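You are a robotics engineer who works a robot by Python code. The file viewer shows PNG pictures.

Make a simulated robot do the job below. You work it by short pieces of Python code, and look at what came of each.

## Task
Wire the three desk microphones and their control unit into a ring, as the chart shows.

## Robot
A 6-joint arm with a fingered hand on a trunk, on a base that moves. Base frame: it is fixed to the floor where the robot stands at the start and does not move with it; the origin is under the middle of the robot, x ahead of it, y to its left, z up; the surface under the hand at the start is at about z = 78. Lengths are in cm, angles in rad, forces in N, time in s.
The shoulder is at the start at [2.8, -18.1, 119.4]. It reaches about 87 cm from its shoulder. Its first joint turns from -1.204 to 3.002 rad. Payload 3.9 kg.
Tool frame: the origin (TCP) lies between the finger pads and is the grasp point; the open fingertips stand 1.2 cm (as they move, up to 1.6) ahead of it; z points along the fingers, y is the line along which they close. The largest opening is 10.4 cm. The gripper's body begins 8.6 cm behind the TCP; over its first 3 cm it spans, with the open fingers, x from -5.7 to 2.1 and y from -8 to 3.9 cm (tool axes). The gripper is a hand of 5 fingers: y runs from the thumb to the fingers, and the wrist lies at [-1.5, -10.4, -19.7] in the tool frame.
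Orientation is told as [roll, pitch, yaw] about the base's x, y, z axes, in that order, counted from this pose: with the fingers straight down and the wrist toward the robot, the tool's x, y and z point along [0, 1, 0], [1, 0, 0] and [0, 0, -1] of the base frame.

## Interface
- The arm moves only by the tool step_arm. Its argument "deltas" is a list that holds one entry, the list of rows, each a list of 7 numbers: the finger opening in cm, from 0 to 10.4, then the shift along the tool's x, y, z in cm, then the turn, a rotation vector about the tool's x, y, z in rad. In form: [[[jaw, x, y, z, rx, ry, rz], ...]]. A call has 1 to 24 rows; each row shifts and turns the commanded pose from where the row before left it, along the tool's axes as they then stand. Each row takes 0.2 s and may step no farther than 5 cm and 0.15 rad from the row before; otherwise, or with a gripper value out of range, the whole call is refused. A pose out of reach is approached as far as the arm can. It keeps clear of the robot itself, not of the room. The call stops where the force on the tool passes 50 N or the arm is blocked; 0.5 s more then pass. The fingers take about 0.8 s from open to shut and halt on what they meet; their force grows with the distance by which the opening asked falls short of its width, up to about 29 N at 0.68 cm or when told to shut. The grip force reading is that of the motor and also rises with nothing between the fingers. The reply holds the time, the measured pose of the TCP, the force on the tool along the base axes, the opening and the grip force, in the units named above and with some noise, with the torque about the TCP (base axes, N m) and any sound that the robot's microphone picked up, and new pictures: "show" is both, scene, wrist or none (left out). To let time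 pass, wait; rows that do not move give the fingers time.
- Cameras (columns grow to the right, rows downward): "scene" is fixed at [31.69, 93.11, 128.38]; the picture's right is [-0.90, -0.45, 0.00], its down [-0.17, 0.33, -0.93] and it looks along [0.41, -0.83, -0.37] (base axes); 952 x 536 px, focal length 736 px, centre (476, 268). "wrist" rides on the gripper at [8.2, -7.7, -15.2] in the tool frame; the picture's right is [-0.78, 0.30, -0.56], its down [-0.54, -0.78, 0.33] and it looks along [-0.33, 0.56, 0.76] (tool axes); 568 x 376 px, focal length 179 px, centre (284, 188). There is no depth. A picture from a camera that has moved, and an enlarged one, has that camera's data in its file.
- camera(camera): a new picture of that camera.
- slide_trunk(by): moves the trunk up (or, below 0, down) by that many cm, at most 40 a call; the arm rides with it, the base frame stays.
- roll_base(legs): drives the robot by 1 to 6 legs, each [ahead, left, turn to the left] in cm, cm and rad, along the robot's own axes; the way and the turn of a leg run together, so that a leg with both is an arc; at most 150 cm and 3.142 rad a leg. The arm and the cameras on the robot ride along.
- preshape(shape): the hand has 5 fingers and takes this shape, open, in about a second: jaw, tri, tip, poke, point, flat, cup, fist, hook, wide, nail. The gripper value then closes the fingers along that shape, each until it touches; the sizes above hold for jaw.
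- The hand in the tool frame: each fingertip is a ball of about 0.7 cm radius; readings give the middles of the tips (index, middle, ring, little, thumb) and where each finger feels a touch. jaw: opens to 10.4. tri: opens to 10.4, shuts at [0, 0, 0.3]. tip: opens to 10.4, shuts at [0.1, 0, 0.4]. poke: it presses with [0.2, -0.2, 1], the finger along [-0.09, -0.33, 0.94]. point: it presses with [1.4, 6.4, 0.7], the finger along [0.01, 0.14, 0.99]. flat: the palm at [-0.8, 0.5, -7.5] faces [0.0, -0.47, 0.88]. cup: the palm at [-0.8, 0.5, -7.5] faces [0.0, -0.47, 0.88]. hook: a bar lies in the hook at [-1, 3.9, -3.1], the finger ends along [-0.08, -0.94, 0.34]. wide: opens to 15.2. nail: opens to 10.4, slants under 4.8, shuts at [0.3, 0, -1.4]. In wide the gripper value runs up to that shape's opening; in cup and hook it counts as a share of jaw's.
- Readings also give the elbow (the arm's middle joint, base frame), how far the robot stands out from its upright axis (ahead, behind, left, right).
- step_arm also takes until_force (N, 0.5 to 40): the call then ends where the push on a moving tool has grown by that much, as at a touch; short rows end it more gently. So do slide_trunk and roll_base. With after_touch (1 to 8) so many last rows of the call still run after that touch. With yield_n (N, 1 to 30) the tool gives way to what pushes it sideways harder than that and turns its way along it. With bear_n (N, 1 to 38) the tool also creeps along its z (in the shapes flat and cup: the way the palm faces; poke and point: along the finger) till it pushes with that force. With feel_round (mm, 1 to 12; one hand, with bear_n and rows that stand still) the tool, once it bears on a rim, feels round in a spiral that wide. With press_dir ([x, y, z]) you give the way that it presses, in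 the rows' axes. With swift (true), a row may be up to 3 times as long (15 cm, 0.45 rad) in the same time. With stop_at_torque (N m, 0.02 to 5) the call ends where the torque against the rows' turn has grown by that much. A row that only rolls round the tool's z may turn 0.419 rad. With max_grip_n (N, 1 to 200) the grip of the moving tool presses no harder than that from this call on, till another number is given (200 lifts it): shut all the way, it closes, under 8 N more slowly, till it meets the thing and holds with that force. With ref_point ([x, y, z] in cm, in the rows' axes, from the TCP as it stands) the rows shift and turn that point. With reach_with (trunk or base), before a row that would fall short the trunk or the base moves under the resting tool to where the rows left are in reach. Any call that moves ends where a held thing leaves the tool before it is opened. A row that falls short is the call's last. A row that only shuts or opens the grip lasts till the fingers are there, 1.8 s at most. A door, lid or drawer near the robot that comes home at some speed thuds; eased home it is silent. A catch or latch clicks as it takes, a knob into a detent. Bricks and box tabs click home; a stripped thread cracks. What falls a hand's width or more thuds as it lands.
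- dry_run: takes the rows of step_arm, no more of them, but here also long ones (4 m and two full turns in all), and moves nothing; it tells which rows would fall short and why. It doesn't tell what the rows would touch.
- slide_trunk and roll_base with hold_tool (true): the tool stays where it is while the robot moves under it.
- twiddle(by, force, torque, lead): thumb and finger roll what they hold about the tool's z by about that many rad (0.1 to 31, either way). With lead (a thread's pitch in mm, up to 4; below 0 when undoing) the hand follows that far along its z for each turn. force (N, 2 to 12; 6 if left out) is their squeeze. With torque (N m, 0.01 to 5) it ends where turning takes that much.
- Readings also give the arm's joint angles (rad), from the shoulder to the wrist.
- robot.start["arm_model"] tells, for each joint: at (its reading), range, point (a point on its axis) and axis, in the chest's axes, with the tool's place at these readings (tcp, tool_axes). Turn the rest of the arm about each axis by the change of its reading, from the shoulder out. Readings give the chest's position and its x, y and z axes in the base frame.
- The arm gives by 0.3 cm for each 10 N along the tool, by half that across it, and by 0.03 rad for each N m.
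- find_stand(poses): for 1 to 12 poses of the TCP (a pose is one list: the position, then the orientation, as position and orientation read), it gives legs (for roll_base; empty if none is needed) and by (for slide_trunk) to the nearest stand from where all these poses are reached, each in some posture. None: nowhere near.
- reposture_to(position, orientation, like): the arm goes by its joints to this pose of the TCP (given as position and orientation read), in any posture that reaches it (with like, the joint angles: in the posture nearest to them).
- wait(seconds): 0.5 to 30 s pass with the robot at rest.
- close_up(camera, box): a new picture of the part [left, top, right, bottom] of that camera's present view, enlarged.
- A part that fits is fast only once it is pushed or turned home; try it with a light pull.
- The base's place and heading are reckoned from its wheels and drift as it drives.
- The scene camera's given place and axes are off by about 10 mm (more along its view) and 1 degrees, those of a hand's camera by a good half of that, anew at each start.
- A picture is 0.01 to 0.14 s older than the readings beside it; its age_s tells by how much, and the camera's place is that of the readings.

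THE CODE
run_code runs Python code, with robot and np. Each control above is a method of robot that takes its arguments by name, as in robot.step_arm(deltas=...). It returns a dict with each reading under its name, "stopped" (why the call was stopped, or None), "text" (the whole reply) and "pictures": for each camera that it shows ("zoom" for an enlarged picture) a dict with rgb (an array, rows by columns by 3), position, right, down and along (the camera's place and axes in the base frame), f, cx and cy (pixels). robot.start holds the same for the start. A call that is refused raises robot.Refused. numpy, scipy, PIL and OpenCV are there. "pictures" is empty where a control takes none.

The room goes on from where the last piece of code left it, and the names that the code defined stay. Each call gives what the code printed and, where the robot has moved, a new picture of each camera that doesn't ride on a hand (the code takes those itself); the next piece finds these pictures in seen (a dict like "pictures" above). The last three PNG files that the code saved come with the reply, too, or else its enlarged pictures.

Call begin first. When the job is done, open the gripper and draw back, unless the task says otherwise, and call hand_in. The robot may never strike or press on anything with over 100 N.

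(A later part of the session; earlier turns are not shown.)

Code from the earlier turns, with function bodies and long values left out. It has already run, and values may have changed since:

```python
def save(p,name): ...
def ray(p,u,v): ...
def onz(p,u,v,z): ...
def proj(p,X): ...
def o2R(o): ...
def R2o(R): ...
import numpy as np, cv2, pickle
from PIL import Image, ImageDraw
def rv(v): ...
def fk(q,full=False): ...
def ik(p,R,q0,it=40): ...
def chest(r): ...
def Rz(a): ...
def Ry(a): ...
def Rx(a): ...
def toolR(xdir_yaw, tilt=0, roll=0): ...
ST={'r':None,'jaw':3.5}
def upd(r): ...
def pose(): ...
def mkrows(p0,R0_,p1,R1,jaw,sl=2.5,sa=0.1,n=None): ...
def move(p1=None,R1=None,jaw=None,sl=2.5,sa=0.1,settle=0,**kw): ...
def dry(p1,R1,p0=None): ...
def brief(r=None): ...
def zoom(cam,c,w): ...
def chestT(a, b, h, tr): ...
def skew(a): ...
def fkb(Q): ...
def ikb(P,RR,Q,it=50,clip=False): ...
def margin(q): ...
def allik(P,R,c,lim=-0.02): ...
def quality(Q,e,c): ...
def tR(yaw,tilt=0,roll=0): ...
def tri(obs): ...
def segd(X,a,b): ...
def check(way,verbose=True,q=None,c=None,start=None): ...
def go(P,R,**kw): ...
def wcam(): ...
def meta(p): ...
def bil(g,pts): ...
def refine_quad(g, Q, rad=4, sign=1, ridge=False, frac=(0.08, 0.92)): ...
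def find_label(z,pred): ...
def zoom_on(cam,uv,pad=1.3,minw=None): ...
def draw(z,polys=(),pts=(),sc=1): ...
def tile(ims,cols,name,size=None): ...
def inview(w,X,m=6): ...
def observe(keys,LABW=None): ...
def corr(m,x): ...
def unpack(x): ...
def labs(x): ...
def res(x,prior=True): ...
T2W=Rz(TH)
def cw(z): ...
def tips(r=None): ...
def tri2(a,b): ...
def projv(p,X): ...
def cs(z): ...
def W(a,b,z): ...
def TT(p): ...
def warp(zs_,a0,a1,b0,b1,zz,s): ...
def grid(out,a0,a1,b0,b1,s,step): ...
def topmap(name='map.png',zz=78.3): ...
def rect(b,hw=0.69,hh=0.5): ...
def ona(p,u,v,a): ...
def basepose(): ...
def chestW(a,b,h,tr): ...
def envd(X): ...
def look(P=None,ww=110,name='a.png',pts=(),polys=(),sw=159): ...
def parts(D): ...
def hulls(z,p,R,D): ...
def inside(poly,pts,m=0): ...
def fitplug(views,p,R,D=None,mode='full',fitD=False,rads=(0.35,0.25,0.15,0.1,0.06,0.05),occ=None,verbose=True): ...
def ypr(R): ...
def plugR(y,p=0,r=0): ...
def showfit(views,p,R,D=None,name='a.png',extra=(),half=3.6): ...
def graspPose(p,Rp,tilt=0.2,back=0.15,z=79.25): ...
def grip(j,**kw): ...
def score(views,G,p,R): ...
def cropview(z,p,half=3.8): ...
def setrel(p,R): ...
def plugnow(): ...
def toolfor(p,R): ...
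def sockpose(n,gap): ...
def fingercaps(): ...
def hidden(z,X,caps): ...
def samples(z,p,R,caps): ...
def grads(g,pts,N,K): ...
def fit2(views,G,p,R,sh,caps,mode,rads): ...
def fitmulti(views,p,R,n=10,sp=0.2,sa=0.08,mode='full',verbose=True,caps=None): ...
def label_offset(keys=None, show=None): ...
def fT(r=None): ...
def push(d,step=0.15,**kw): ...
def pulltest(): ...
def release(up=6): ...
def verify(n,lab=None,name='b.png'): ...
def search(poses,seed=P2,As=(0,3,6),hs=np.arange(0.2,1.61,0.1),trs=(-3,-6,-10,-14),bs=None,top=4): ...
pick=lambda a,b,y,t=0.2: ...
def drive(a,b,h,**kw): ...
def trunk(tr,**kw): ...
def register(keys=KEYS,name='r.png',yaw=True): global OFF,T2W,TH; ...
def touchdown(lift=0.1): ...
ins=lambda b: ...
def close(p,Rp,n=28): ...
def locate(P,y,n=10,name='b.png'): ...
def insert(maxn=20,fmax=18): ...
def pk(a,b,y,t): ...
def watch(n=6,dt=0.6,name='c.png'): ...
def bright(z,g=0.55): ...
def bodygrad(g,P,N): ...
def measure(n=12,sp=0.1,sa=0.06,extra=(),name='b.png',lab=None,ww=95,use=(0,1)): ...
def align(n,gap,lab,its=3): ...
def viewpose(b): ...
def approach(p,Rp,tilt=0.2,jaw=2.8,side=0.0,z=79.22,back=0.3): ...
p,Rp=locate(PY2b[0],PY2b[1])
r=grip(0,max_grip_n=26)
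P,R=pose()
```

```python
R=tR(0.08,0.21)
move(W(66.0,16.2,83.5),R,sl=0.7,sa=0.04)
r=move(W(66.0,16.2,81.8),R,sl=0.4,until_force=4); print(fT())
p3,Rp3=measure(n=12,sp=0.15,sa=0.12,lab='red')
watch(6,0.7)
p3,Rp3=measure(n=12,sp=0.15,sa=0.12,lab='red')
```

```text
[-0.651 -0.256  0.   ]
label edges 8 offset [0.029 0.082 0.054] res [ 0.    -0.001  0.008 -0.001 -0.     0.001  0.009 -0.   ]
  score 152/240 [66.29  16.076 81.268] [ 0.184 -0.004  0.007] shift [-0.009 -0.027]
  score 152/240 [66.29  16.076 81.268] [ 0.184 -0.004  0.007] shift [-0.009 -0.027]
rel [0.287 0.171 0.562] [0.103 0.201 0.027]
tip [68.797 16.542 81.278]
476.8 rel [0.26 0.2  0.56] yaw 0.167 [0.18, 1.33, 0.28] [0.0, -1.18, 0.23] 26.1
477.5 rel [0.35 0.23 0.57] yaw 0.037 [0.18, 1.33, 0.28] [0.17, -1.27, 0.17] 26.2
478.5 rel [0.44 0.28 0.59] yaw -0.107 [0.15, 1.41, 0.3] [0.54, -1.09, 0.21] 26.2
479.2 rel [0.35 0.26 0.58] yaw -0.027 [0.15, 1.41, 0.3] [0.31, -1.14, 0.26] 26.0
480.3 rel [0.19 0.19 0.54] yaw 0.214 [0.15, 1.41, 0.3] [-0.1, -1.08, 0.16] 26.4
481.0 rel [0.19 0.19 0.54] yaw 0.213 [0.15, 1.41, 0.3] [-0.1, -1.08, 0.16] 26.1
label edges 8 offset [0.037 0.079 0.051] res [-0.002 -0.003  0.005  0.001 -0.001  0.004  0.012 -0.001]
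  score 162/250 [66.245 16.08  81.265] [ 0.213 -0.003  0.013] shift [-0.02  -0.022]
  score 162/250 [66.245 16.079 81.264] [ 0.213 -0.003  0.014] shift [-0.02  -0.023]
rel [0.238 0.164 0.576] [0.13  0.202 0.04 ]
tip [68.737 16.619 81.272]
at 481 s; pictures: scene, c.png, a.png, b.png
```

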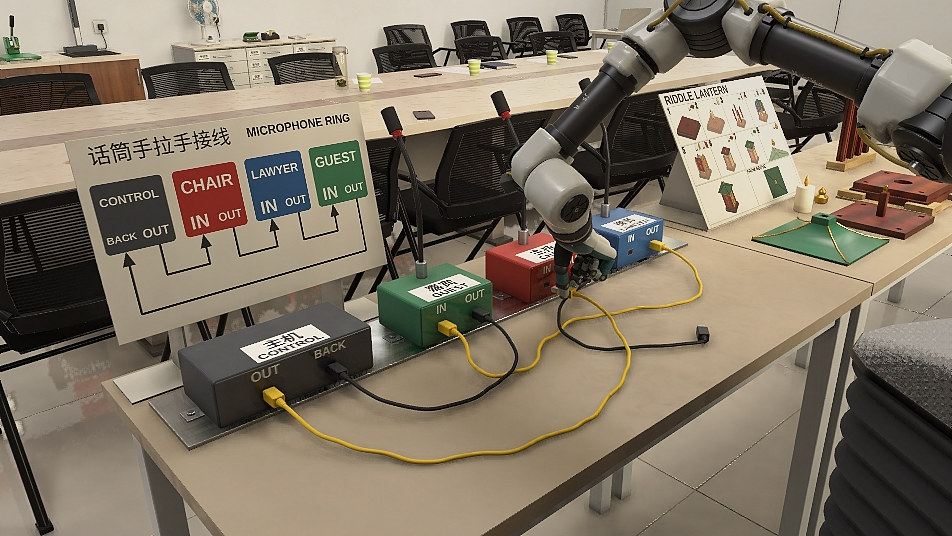

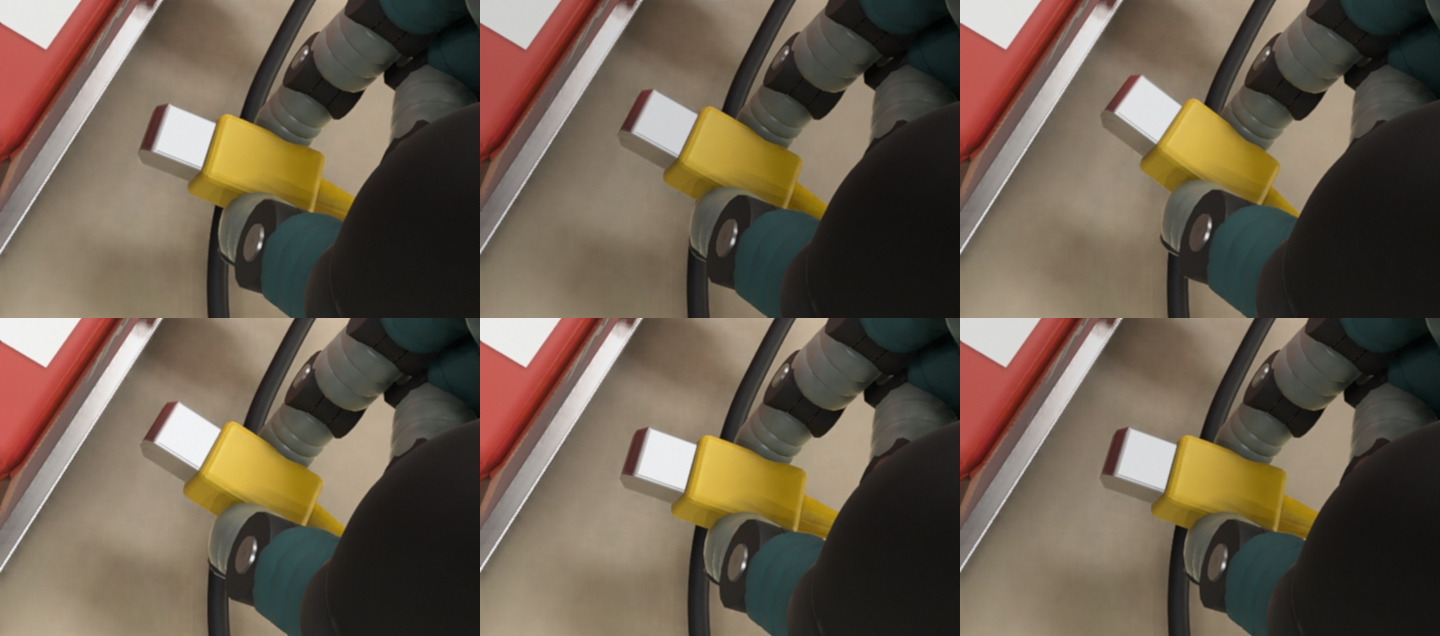

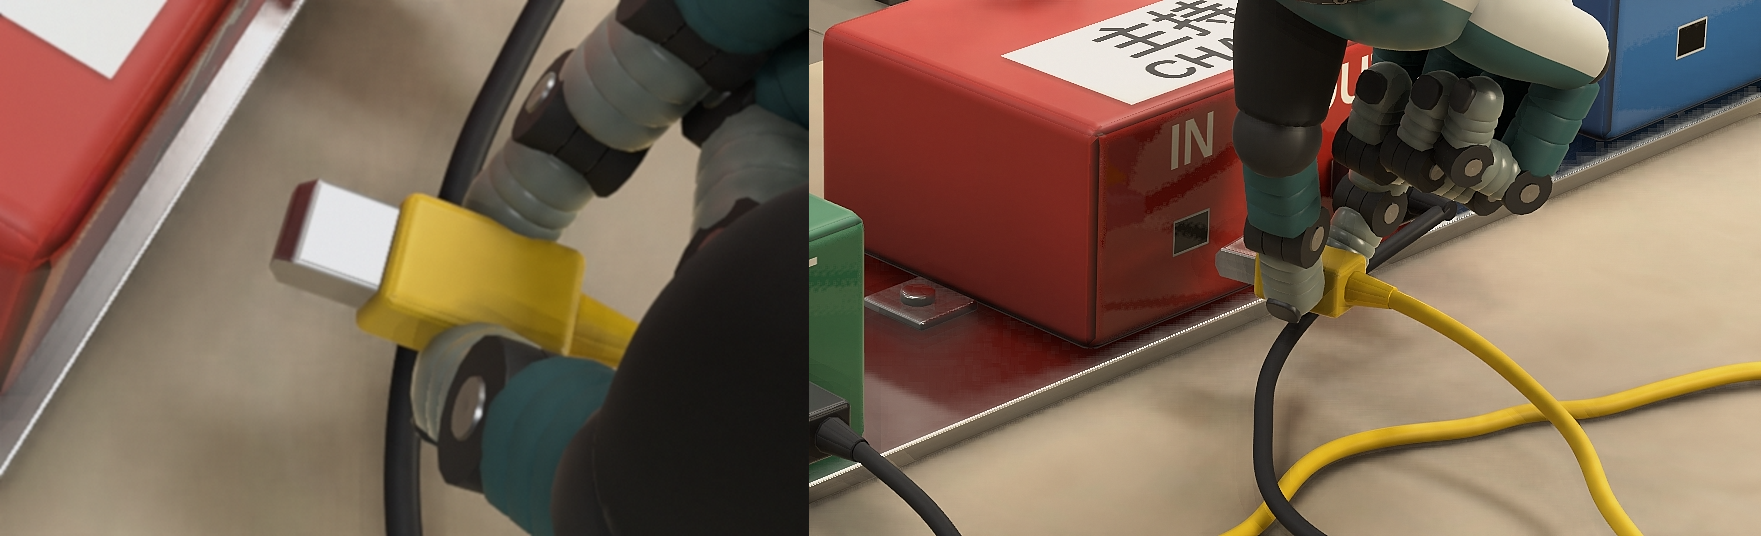

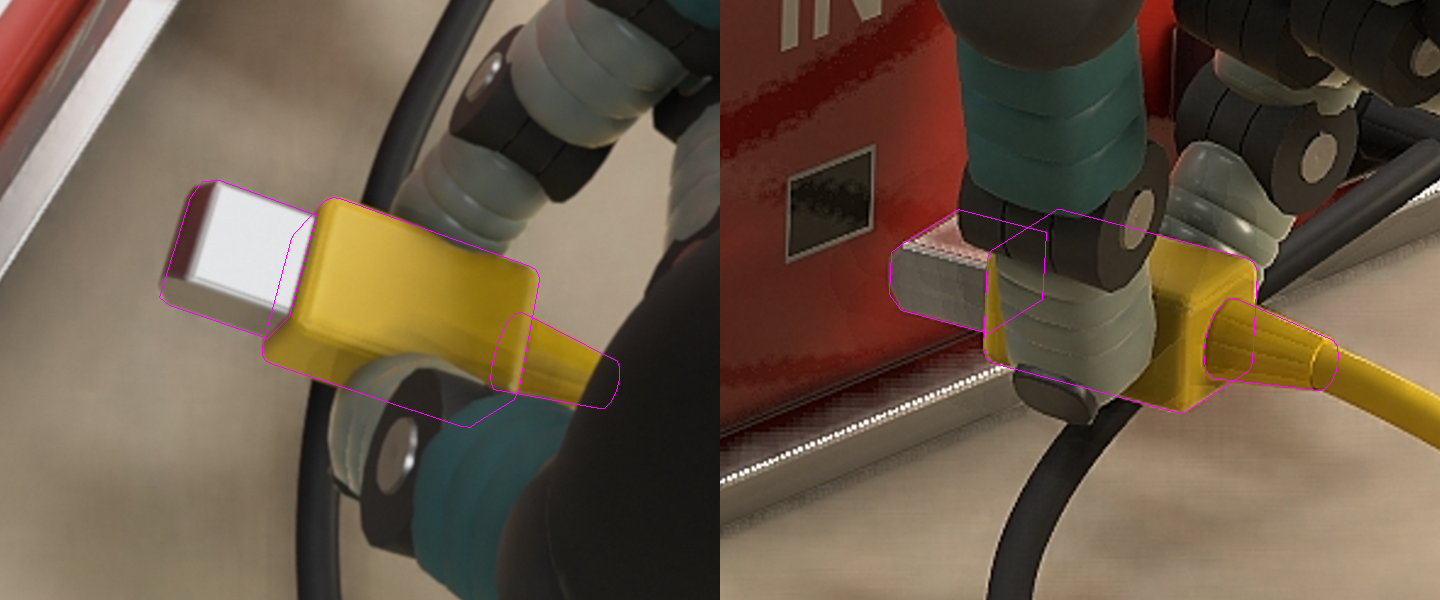

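```python
import inspect
print(ST)
watch(3,1.0)
```

```text
{'r': {'stopped': None, 'text': 'clock: 481.0\nposition: [67.83, -8.96, 81.78]\norientation: [0.206, 0.0, -1.86]\ncontact_force: [-0.1, 0.4, -0.1]\nmean force: [-0.17, 0.24, 0.05]\nwrist_torque: [0.03, 0.03, 0.02]\ngripper_width: 1.24\ngripper_force: 26.1\nshape: tip\nfingertips: [[0.15, 1.41, 0.3], [-0.79, -0.19, -5.92], [-2.5, -0.45, -6.51], [-3.73, -0.44, -6.95], [-0.1, -1.08, 0.16]]\ntouch: [[0.08, 0.84, 0.3], -, -, -, [-0.04, -0.72, 0.25]]\njoint angles: [-0.693, 2.18, 0.0, 1.553, -1.494, 1.265, -0.276]\nelbow: [50.95, -11.08, 124.05]\ntrunk travel left (down, up): [-24.1, 21.6]\nrobot x, y, heading: [7.27, 12.4, 0.647]\nstands out: [47.8, 30.4, 29.3, 56.7]\nchest position: [8.01, 12.52, 113.59]\nchest axes: [[0.7892, 0.6014, -0.1244], [-0.6057, 0.7957, 0.0039], [0.1014, 0.0723, 0.9922]]', 'clock': 481.0, 'position': [67.83, -8.96, 81.78], 'orientation': [0.206, 0.0, -1.86], 'contact_force': [-0.1, 0.4, -0.1], 'mean force': [-0.17, 0.24, 0.05], 'wrist_torque': [0.03, 0.03, 0.02], 'gripper_width': 1.24, 'gripper_force': 26.1, 'shape': 'tip', 'fingertips': [[0.15, 1.41, 0.3], [-0.79, -0.19, -5.92], [-2.5, -0.45, -6.51], [-3.73, -0.44, -6.95], [-0.1, -1.08, 0.16]], 'touch': [[0.08, 0.84, 0.3], None, None, None, [-0.04, -0.72, 0.25]], 'joint angles': [-0.693, 2.18, 0.0, 1.553, -1.494, 1.265, -0.276], 'elbow': [50.95, -11.08, 124.05], 'trunk travel left (down, up)': [-24.1, 21.6], 'robot x, y, heading': [7.27, 12.4, 0.647], 'stands out': [47.8, 30.4, 29.3, 56.7], 'chest position': [8.01, 12.52, 113.59], 'chest axes': [[0.7892, 0.6014, -0.1244], [-0.6057, 0.7957, 0.0039], [0.1014, 0.0723, 0.9922]], 'pictures': {}}, 'jaw': 0, 'rel': (array([0.238, 0.164, 0.576]), array([[ 0.971, -0.122,  0.204],
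       [-0.127, -0.992,  0.014],
       [ 0.2  , -0.039, -0.979]])), 'views': ({'position': array([74.38 , -2.909, 99.659]), 'right': array([-0.921, -0.04 ,  0.387]), 'down': array([-0.222,  0.871, -0.438]), 'along': array([-0.319, -0.49 , -0.811]), 'f': 1072.0, 'cx': 388.6, 'cy': -9.3, 'age_s': 0.023, 'rgb': array([[[229, 228, 229],
        [228, 228, 228],
        [227, 228, 227],
        ...,
        [ 15,  27,  24],
        [ 15,  27,  24],
        [ 15,  26,  23]],

       [[228, 229, 229],
        [227, 228, 228],
        [226, 227, 227],
        ...,
        [ 16,  26,  25],
        [ 16,  27,  25],
        [ 15,  27,  25]],

       [[228, 229, 229],
        [228, 229, 228],
        [228, 229, 228],
        ...,
        [ 16,  27,  25],
        [ 16,  27,  25],
        [ 14,  26,  24]],

       ...,

       [[152, 137, 115],
        [152, 138, 116],
        [152, 137, 116],
        ...,
        [ 24,  22,  19],
        [ 24,  22,  19],
        [ 24,  22,  20]],

       [[152, 137, 115],
        [151, 136, 114],
        [151, 136, 114],
        ...,
        [ 24,  22,  20],
        [ 24,  22,  20],
        [ 24,  22,  20]],

       [[151, 136, 114],
        [152, 137, 115],
        [151, 136, 115],
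        ...,
        [ 24,  22,  20],
        [ 24,  22,  20],
        [ 22,  20,  20]]], shape=(376, 568, 3), dtype=uint8)}, {'position': array([ 31.704,  92.828, 128.731]), 'right': array([-0.891, -0.455, -0.011]), 'down': array([-0.161,  0.337, -0.928]), 'along': array([ 0.425, -0.825, -0.373]), 'f': 4408.7, 'cx': -41.9, 'cy': 133.3, 'age_s': 0.059, 'rgb': array([[[153, 139, 117],
        [153, 139, 118],
        [152, 139, 118],
        ...,
        [ 59,  99, 132],
        [ 61,  99, 133],
        [ 61,  99, 133]],

       [[153, 139, 119],
        [153, 139, 118],
        [153, 140, 119],
        ...,
        [ 59,  99, 133],
        [ 63, 101, 136],
        [ 61,  98, 133]],

       [[154, 141, 120],
        [154, 141, 120],
        [153, 140, 119],
        ...,
        [ 58,  98, 134],
        [ 59,  98, 133],
        [ 59,  98, 132]],

       ...,

       [[136, 123, 101],
        [135, 122, 100],
        [132, 119,  98],
        ...,
        [199, 178, 149],
        [200, 178, 149],
        [201, 179, 149]],

       [[136, 123, 100],
        [135, 122, 100],
        [134, 121, 100],
        ...,
        [201, 179, 149],
        [200, 178, 149],
        [201, 179, 150]],

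       [[146, 133, 110],
        [138, 125, 103],
        [137, 123, 102],
        ...,
        [201, 179, 149],
        [200, 178, 149],
        [200, 179, 151]]], shape=(536, 952, 3), dtype=uint8)}), 'sh': array([-0.02 , -0.022]), 'col': 'y'}
482.0 rel [0.27 0.22 0.58] yaw 0.121 [0.15, 1.41, 0.3] [0.14, -1.22, 0.23] 26.1
483.0 rel [0.27 0.22 0.58] yaw 0.121 [0.15, 1.41, 0.3] [0.14, -1.22, 0.23] 25.9
484.0 rel [0.27 0.21 0.58] yaw 0.121 [0.15, 1.41, 0.3] [0.14, -1.22, 0.23] 26.2
at 484 s; pictures: scene, c.png
```

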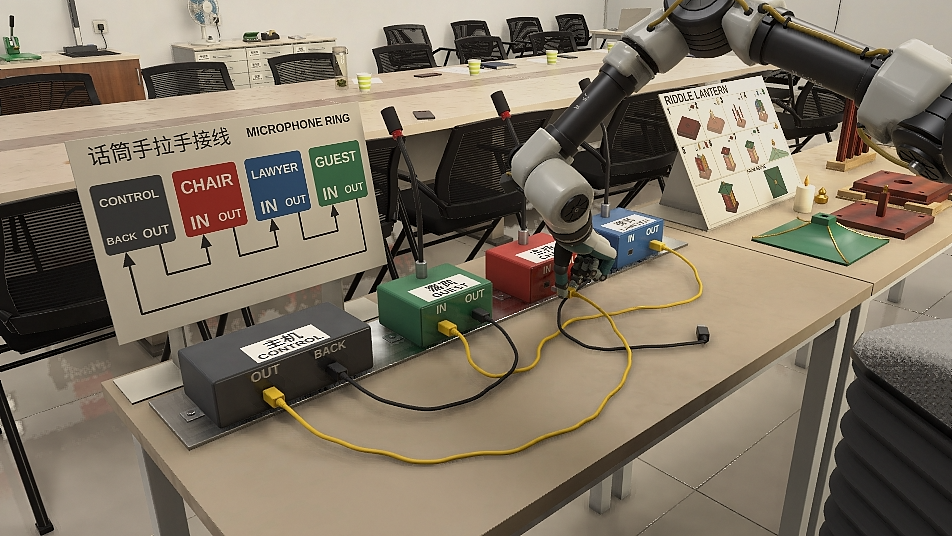

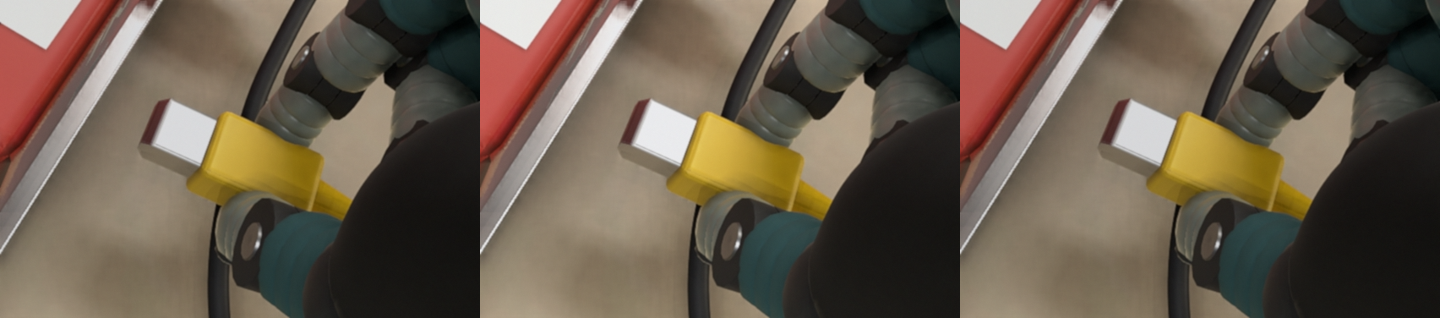

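```python
print(align('CIN',1.2,'red',3)); print(ypr(pose()[1]) if False else '', TT(pose()[0]))
```

```text
label edges 8 offset [0.038 0.079 0.052] res [-0.002  0.001  0.006 -0.    -0.002  0.005  0.01  -0.002]
  score 144/231 [66.346 16.079 81.279] [ 0.128 -0.017  0.019] shift [-0.014 -0.025]
  score 144/231 [66.346 16.079 81.279] [ 0.128 -0.017  0.019] shift [-0.014 -0.025]
rel [0.339 0.174 0.582] [0.043 0.189 0.027]
tip [68.875 16.404 81.322]
err [-1.7    0.322  0.149] [ 0.128 -0.017  0.019]
label edges 8 offset [0.038 0.012 0.128] res [0.005 0.002 0.001 0.001 0.003 0.005 0.004 0.005]
  score 126/221 [67.043 16.029 81.178] [ 0.039 -0.014  0.006] shift [-0.017 -0.012]
  score 126/221 [67.044 16.028 81.178] [ 0.04  -0.015  0.005] shift [-0.017 -0.012]
rel [0.261 0.04  0.555] [0.043 0.184 0.025]
tip [69.591 16.128 81.214]
err [-0.984  0.047  0.041] [ 0.039 -0.014  0.006]
True
 [66.678 16.075 81.67 ]
at 486 s; pictures: scene, a.png, b.png
```

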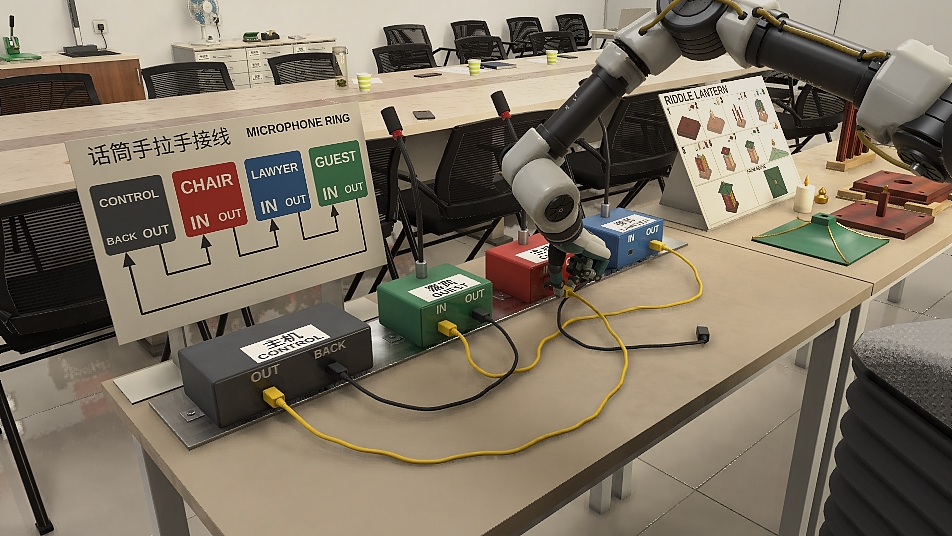

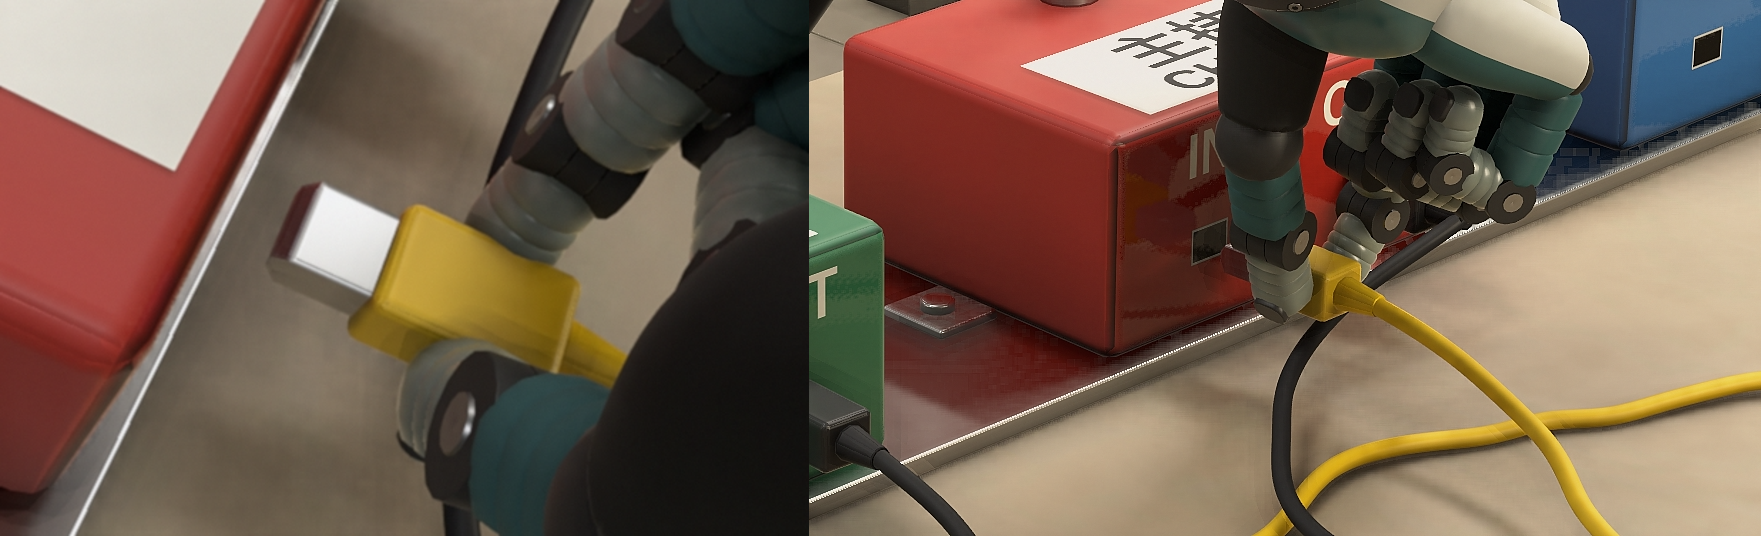

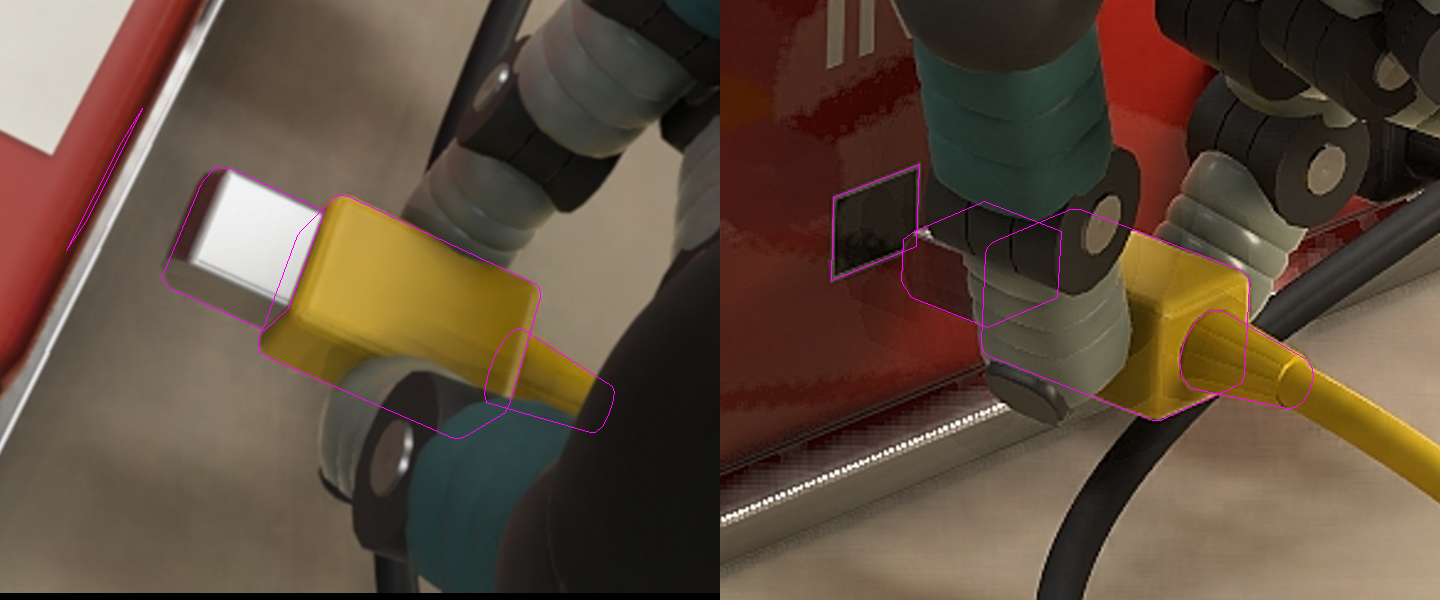

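```python
ok=align('CIN',0.45,'red',4); print(ok)
if ok:
    sn=insert(); print(fT()); p,R=plugnow(); look(p)
```

```text
label edges 8 offset [0.038 0.012 0.128] res [0.005 0.002 0.001 0.001 0.003 0.005 0.004 0.005]
  score 124/221 [67.045 16.028 81.178] [ 0.037 -0.01   0.011] shift [-0.021 -0.016]
  score 124/221 [67.046 16.028 81.178] [ 0.037 -0.01   0.011] shift [-0.021 -0.016]
rel [0.263 0.04  0.555] [0.041 0.188 0.03 ]
tip [69.594 16.123 81.204]
err [-0.981  0.042  0.031] [ 0.037 -0.01   0.011]
label edges 8 offset [-0.071  0.019  0.031] res [-0.005  0.017  0.    -0.    -0.006  0.013 -0.002 -0.001]
  score 108/181 [67.685 15.874 81.152] [-0.132 -0.008  0.022] shift [-0.034 -0.031]
  score 108/180 [67.686 15.874 81.153] [-0.132 -0.009  0.022] shift [-0.033 -0.031]
rel [0.371 0.143 0.571] [-0.103  0.183  0.022]
tip [70.213 15.539 81.171]
err [-0.362 -0.543 -0.001] [-0.132 -0.008  0.022]
label edges 8 offset [0.143 0.08  0.227] res [0.004 0.004 0.008 0.005 0.007 0.007 0.011 0.005]
  score 119/219 [67.446 16.288 81.159] [ 0.003 -0.016 -0.005] shift [-0.023 -0.024]
  score 119/219 [67.446 16.288 81.16 ] [ 0.003 -0.016 -0.004] shift [-0.023 -0.025]
rel [0.305 0.045 0.54 ] [-0.061  0.176  0.023]
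tip [69.995 16.296 81.2  ]
err [-0.58   0.215  0.027] [ 0.003 -0.016 -0.005]
label edges 8 offset [-0.011  0.038  0.065] res [ 0.    -0.001  0.008  0.     0.002  0.001  0.008 -0.002]
  score 115/215 [67.56  16.043 81.142] [-0.001 -0.    -0.001] shift [-0.01  -0.025]
  score 115/215 [67.562 16.041 81.141] [-0.001 -0.    -0.001] shift [-0.012 -0.028]
rel [0.25  0.199 0.549] [-0.064  0.179  0.027]
tip [70.11  16.041 81.143]
err [-0.465 -0.041 -0.03 ] [-0.001 -0.    -0.001]
True
tcp [67.472 16.27  81.74 ] F [ 0.1 -0.1 -0.3] tips [0.15, 1.41, 0.3] [-0.03, -1.06, 0.14] g 26.1 []
tcp [67.653 16.191 81.55 ] F [-0.1 -0.1 -0.3] tips [0.15, 1.41, 0.3] [-0.1, -1.15, 0.2] g 25.6 []
tcp [67.824 16.193 81.73 ] F [-2.5 -0.4 -0.2] tips [0.15, 1.41, 0.3] [-0.1, -1.15, 0.2] g 26.0 []
tcp [67.994 16.035 81.63 ] F [-7.  -1.7  0.4] tips [0.15, 1.41, 0.3] [-0.1, -1.15, 0.2] g 26.1 []
tcp [68.024 16.068 81.65 ] F [-11.3  -3.1   0.3] tips [0.15, 1.41, 0.3] [-0.1, -1.15, 0.2] g 26.0 []
tcp [68.074 16.077 81.58 ] F [-13.8  -2.9   1. ] tips [0.15, 1.41, 0.3] [-0.22, -1.05, 0.16] g 26.1 []
tcp [68.093 16.084 81.59 ] F [-16.5  -3.4   0.6] tips [0.15, 1.41, 0.3] [-0.22, -1.05, 0.16] g 25.6 []
tcp [68.08 16.09 81.58] F [-17.   -3.3   1.1] tips [0.15, 1.41, 0.3] [-0.1, -1.05, 0.16] g 25.9 []
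tcp [68.272 15.929 81.86 ] F [-13.9  -2.9   2. ] tips [0.15, 1.41, 0.3] [-0.44, -0.97, 0.16] g 25.8 []
tcp [68.287 15.946 81.86 ] F [-14.6  -5.4   3.1] tips [0.05, 1.38, 0.26] [-0.44, -0.97, 0.16] g 25.9 []
tcp [68.639 16.17  81.72 ] F [-12.6  -5.1   2.6] tips [0.21, 1.18, 0.23] [-0.92, -0.58, -0.12] g 26.2 []
tcp [68.665 16.159 81.74 ] F [-10.4  -5.5   2. ] tips [0.09, 1.3, 0.32] [-0.92, -0.58, -0.12] g 25.8 []
tcp [68.666 16.02  81.67 ] F [-12.9  -4.8   2.1] tips [0.09, 1.3, 0.32] [-0.92, -0.58, -0.12] g 26.0 []
tcp [68.586 15.977 81.73 ] F [-15.9  -5.2   2.8] tips [0.09, 1.3, 0.32] [-0.92, -0.58, -0.12] g 26.4 []
tcp [69.5   15.757 81.6  ] F [-12.5  -7.5   1.9] tips [0.22, 1.29, 0.31] [-1.26, -0.25, -0.28] g 26.1 []
tcp [69.437 15.754 81.68 ] F [ -9.1 -10.4   1. ] tips [0.22, 1.29, 0.31] [-1.33, -0.1, -0.29] g 25.7 []
tcp [69.441 15.852 81.76 ] F [-11.1  -9.2   2.2] tips [0.08, 1.38, 0.28] [-1.33, -0.1, -0.29] g 25.9 []
tcp [69.495 15.852 81.75 ] F [-13.3  -9.4   3.7] tips [0.08, 1.38, 0.28] [-1.33, -0.1, -0.29] g 25.8 []
tcp [69.726 15.674 81.9  ] F [-14.5  -7.9   2.3] tips [0.08, 1.17, 0.27] [-1.33, -0.1, -0.29] g 26.0 []
tcp [69.846 15.753 81.7  ] F [-14.2  -8.2   2.4] tips [0.08, 1.17, 0.27] [-1.58, -0.07, -0.4] g 25.6 []
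snapped False travel 2.6416928830890214
[-14.169  -8.233   2.44 ]
at 508 s; pictures: scene, b.png, a.png
```

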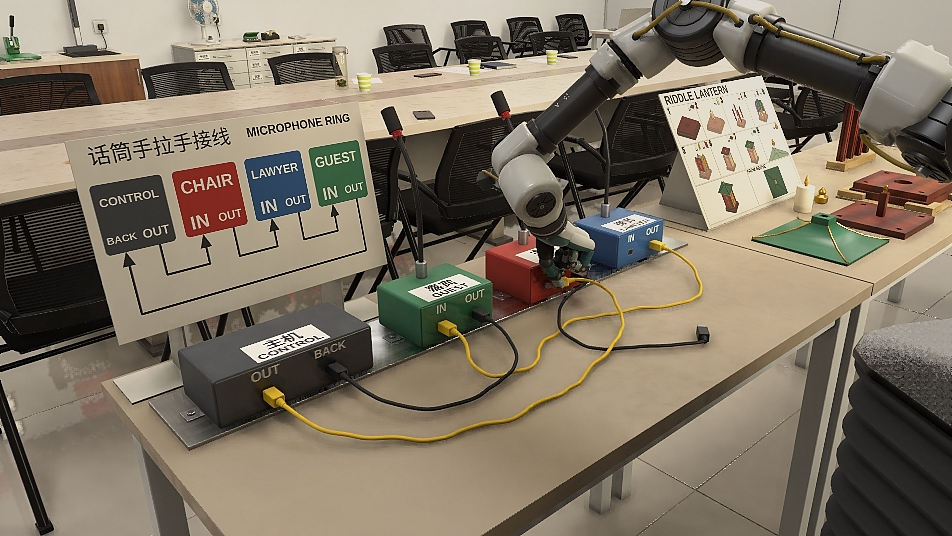

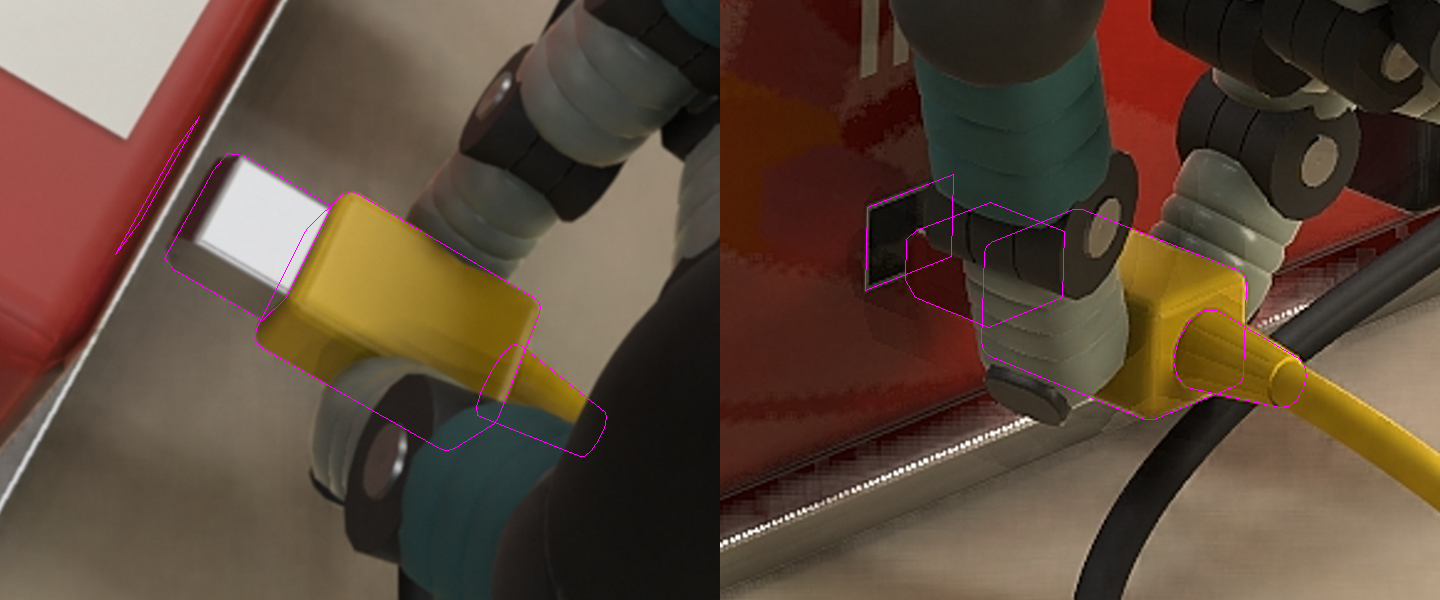

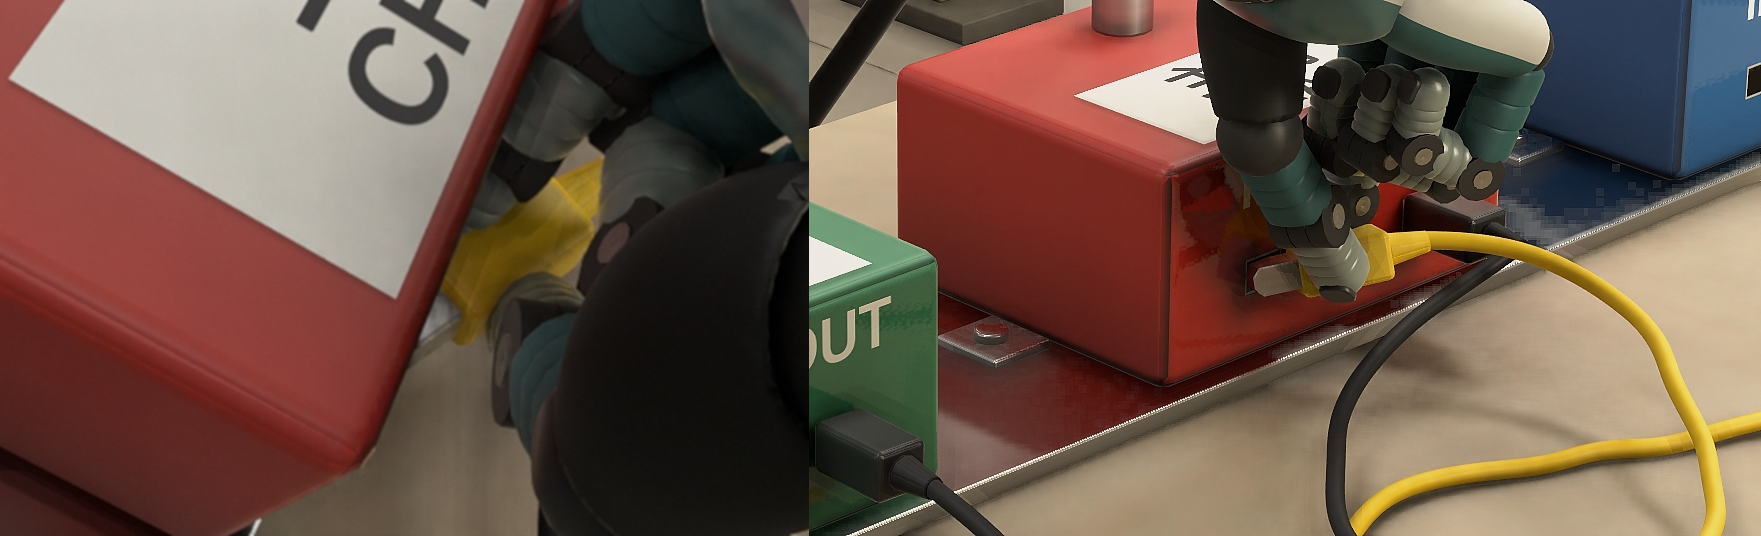

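```python
for d in ([-0.4,0.15,0],[-0.5,0.15,0],[-0.7,0.1,0],[-1.0,0,0],[-1.2,0,0]):
    push(d)
robot.wait(seconds=1.0)
P,R=pose(); look(P)
```

```text
tcp [69.721 15.769 81.79 ] F [ -7.1 -11.3   2.3] tips [0.19, 1.19, 0.26] [-1.45, 0.08, -0.53] g 25.9 []
tcp [69.432 16.504 81.69 ] F [ 0.1 -0.2 -0.2] tips [0.57, -1.68, -1.06] [-0.58, 1.11, -0.76] g 26.1 []
STOPPED: stopped in row 1: the held thing left the tool; the commanded pose is now the measured one
tcp [69.43  16.536 81.69 ] F [-0.5  0.4 -0.8] tips [0.31, -0.56, 0.1] [-0.71, 0.34, -0.02] g 5.5 []
tcp [68.546 16.542 81.62 ] F [-0.2  0.2  0.1] tips [0.29, -0.47, 0.15] [-0.78, 0.13, 0.0] g 26.1 []
tcp [67.337 16.421 81.8  ] F [ 0.1  0.1 -0.3] tips [0.29, -0.47, 0.15] [-0.78, 0.13, 0.0] g 25.8 []
at 517 s; pictures: scene, a.png
```

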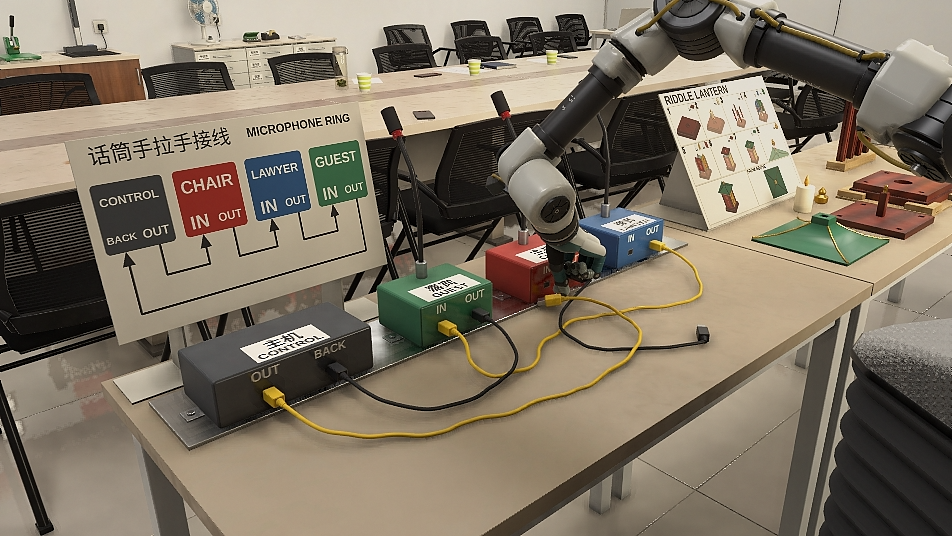

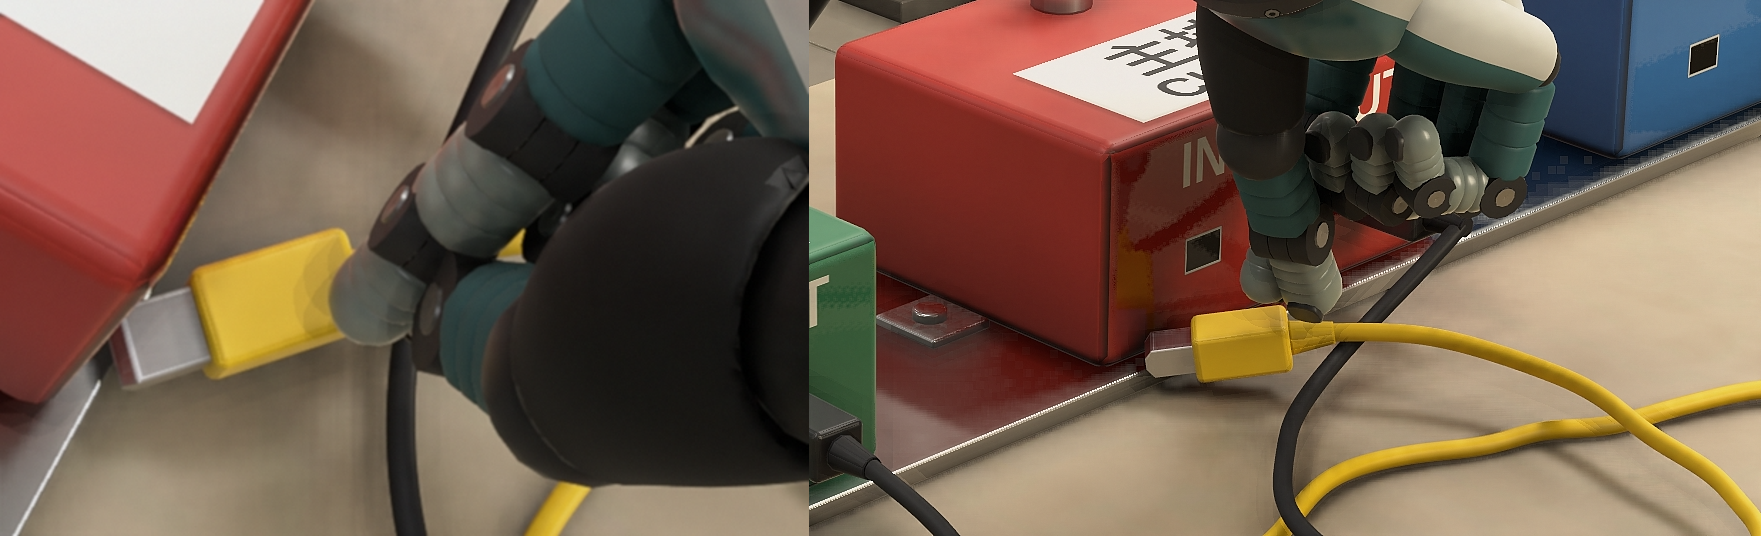

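```python
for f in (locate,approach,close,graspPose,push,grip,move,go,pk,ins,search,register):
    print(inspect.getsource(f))
P,R=pose(); move(P+T2W@np.array([-1.5,0,4]),R,sl=1.5); grip(3.0); P,R=pose(); print(TT(P)); look(W(67.5,18,79))
```

```text
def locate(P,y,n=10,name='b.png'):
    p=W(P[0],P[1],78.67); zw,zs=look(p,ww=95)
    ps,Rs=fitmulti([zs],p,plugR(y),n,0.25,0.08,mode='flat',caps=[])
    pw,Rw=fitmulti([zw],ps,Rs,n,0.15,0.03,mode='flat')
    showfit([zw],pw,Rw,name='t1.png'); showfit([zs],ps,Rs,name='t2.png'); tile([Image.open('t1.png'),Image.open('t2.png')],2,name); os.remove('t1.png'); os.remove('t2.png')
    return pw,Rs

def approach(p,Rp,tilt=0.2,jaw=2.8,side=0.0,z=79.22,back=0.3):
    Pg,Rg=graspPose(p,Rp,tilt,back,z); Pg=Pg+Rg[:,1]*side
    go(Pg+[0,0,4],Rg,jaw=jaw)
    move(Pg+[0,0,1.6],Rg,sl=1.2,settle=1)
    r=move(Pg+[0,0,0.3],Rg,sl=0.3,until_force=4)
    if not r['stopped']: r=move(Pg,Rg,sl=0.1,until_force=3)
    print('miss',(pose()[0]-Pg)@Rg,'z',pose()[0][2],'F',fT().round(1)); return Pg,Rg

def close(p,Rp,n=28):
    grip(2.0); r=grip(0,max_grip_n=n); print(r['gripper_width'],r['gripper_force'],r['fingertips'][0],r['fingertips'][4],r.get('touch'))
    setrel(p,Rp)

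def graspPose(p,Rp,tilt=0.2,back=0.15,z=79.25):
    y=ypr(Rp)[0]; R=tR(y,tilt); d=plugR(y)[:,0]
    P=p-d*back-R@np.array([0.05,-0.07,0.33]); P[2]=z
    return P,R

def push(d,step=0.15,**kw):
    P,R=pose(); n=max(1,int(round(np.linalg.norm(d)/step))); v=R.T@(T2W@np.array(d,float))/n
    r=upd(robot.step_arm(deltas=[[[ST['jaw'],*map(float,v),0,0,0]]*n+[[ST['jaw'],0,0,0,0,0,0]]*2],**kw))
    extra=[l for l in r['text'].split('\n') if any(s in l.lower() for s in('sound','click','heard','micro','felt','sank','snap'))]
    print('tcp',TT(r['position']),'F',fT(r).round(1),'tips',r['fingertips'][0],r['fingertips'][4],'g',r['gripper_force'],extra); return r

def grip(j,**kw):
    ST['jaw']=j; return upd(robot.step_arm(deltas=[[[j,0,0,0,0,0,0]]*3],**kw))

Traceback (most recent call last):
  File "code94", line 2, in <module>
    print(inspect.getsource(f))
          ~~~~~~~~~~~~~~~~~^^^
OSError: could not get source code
at 517 s; pictures: none, as the robot has not moved
```

```python
P,R=pose(); move(P+T2W@np.array([-1.5,0,4]),R,sl=1.5); grip(3.0); P,R=pose(); print(TT(P)); look(W(67.5,18,79))
```

```text
[65.809 16.561 85.54 ]
at 522 s; pictures: scene, a.png
```

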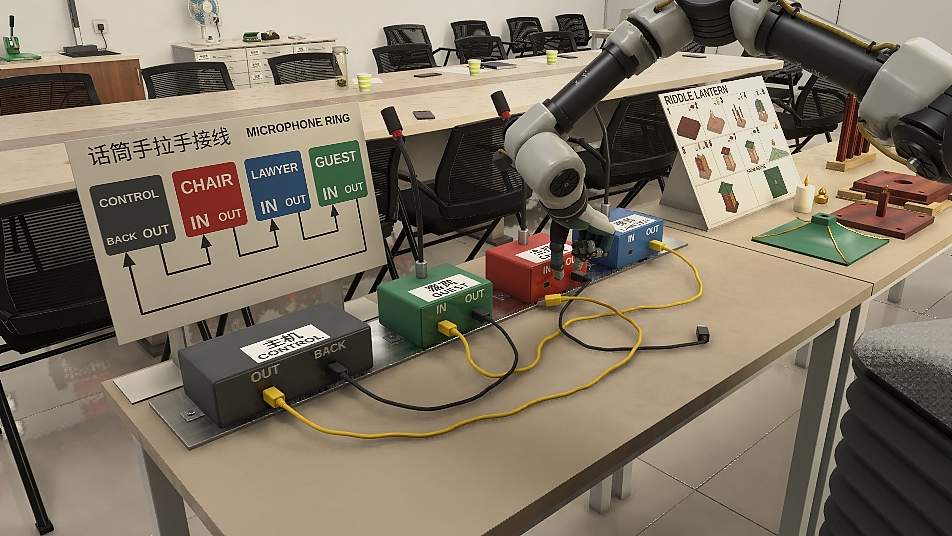

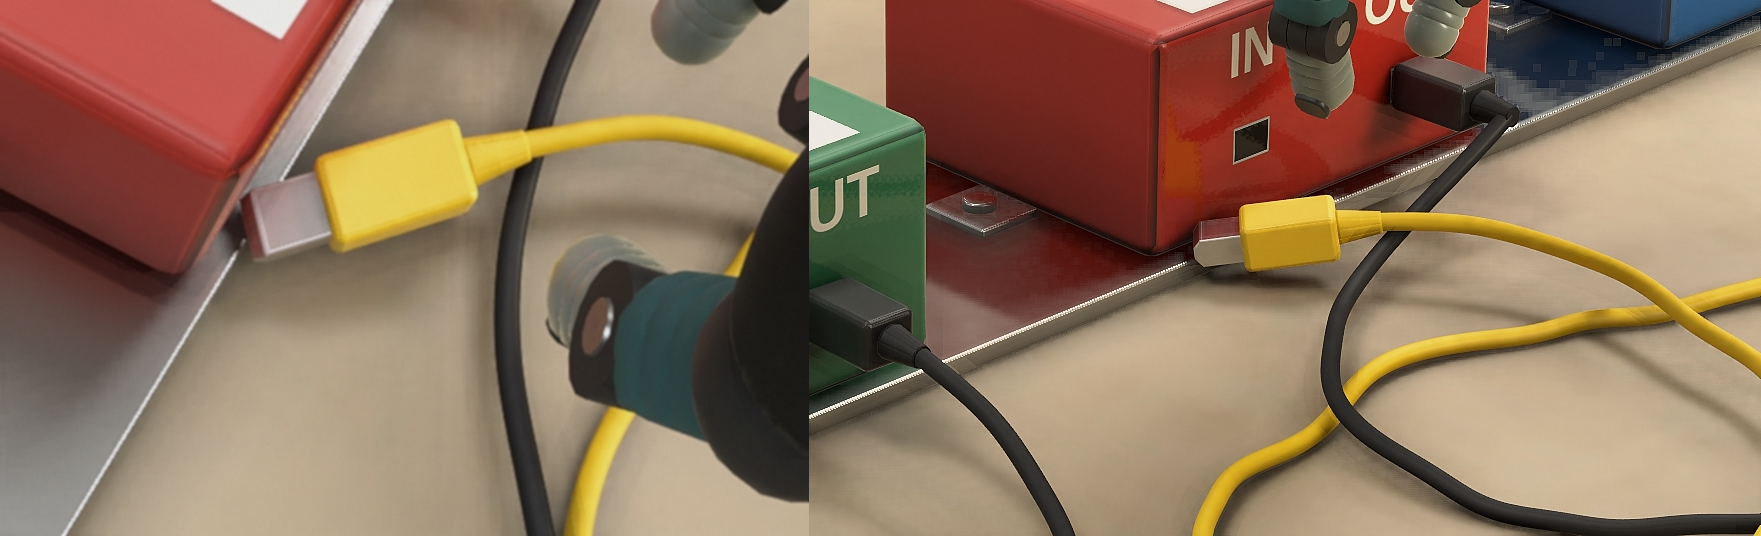

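```python
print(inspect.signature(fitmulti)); 
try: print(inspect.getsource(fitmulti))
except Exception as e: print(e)
zw,zs=look(W(67.5,18,79.3),ww=95)
lo=label_offset(['red']); print(lo)
if lo is not None: zw['position']=zw['position']+T2W@lo
def tri(c1,u1,c2,u2):
    A=np.zeros((3,3)); b=np.zeros(3)
    for c,u in ((c1,u1),(c2,u2)):
        d=c['along']+c['right']*(u[0]-c['cx'])/c['f']+c['down']*(u[1]-c['cy'])/c['f']; d/=np.linalg.norm(d)
        M=np.eye(3)-np.outer(d,d); A+=M; b+=M@c['position']
    return np.linalg.solve(A,b)
Image.fromarray(zw['rgb']).resize((1136,752)).save('b.png'); Image.fromarray(zs['rgb']).save('c.png')
```

```text
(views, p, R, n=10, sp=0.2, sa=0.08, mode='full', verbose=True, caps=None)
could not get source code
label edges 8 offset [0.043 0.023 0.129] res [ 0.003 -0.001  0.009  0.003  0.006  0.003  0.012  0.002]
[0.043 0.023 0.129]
at 522 s; pictures: a.png, b.png, c.png
```

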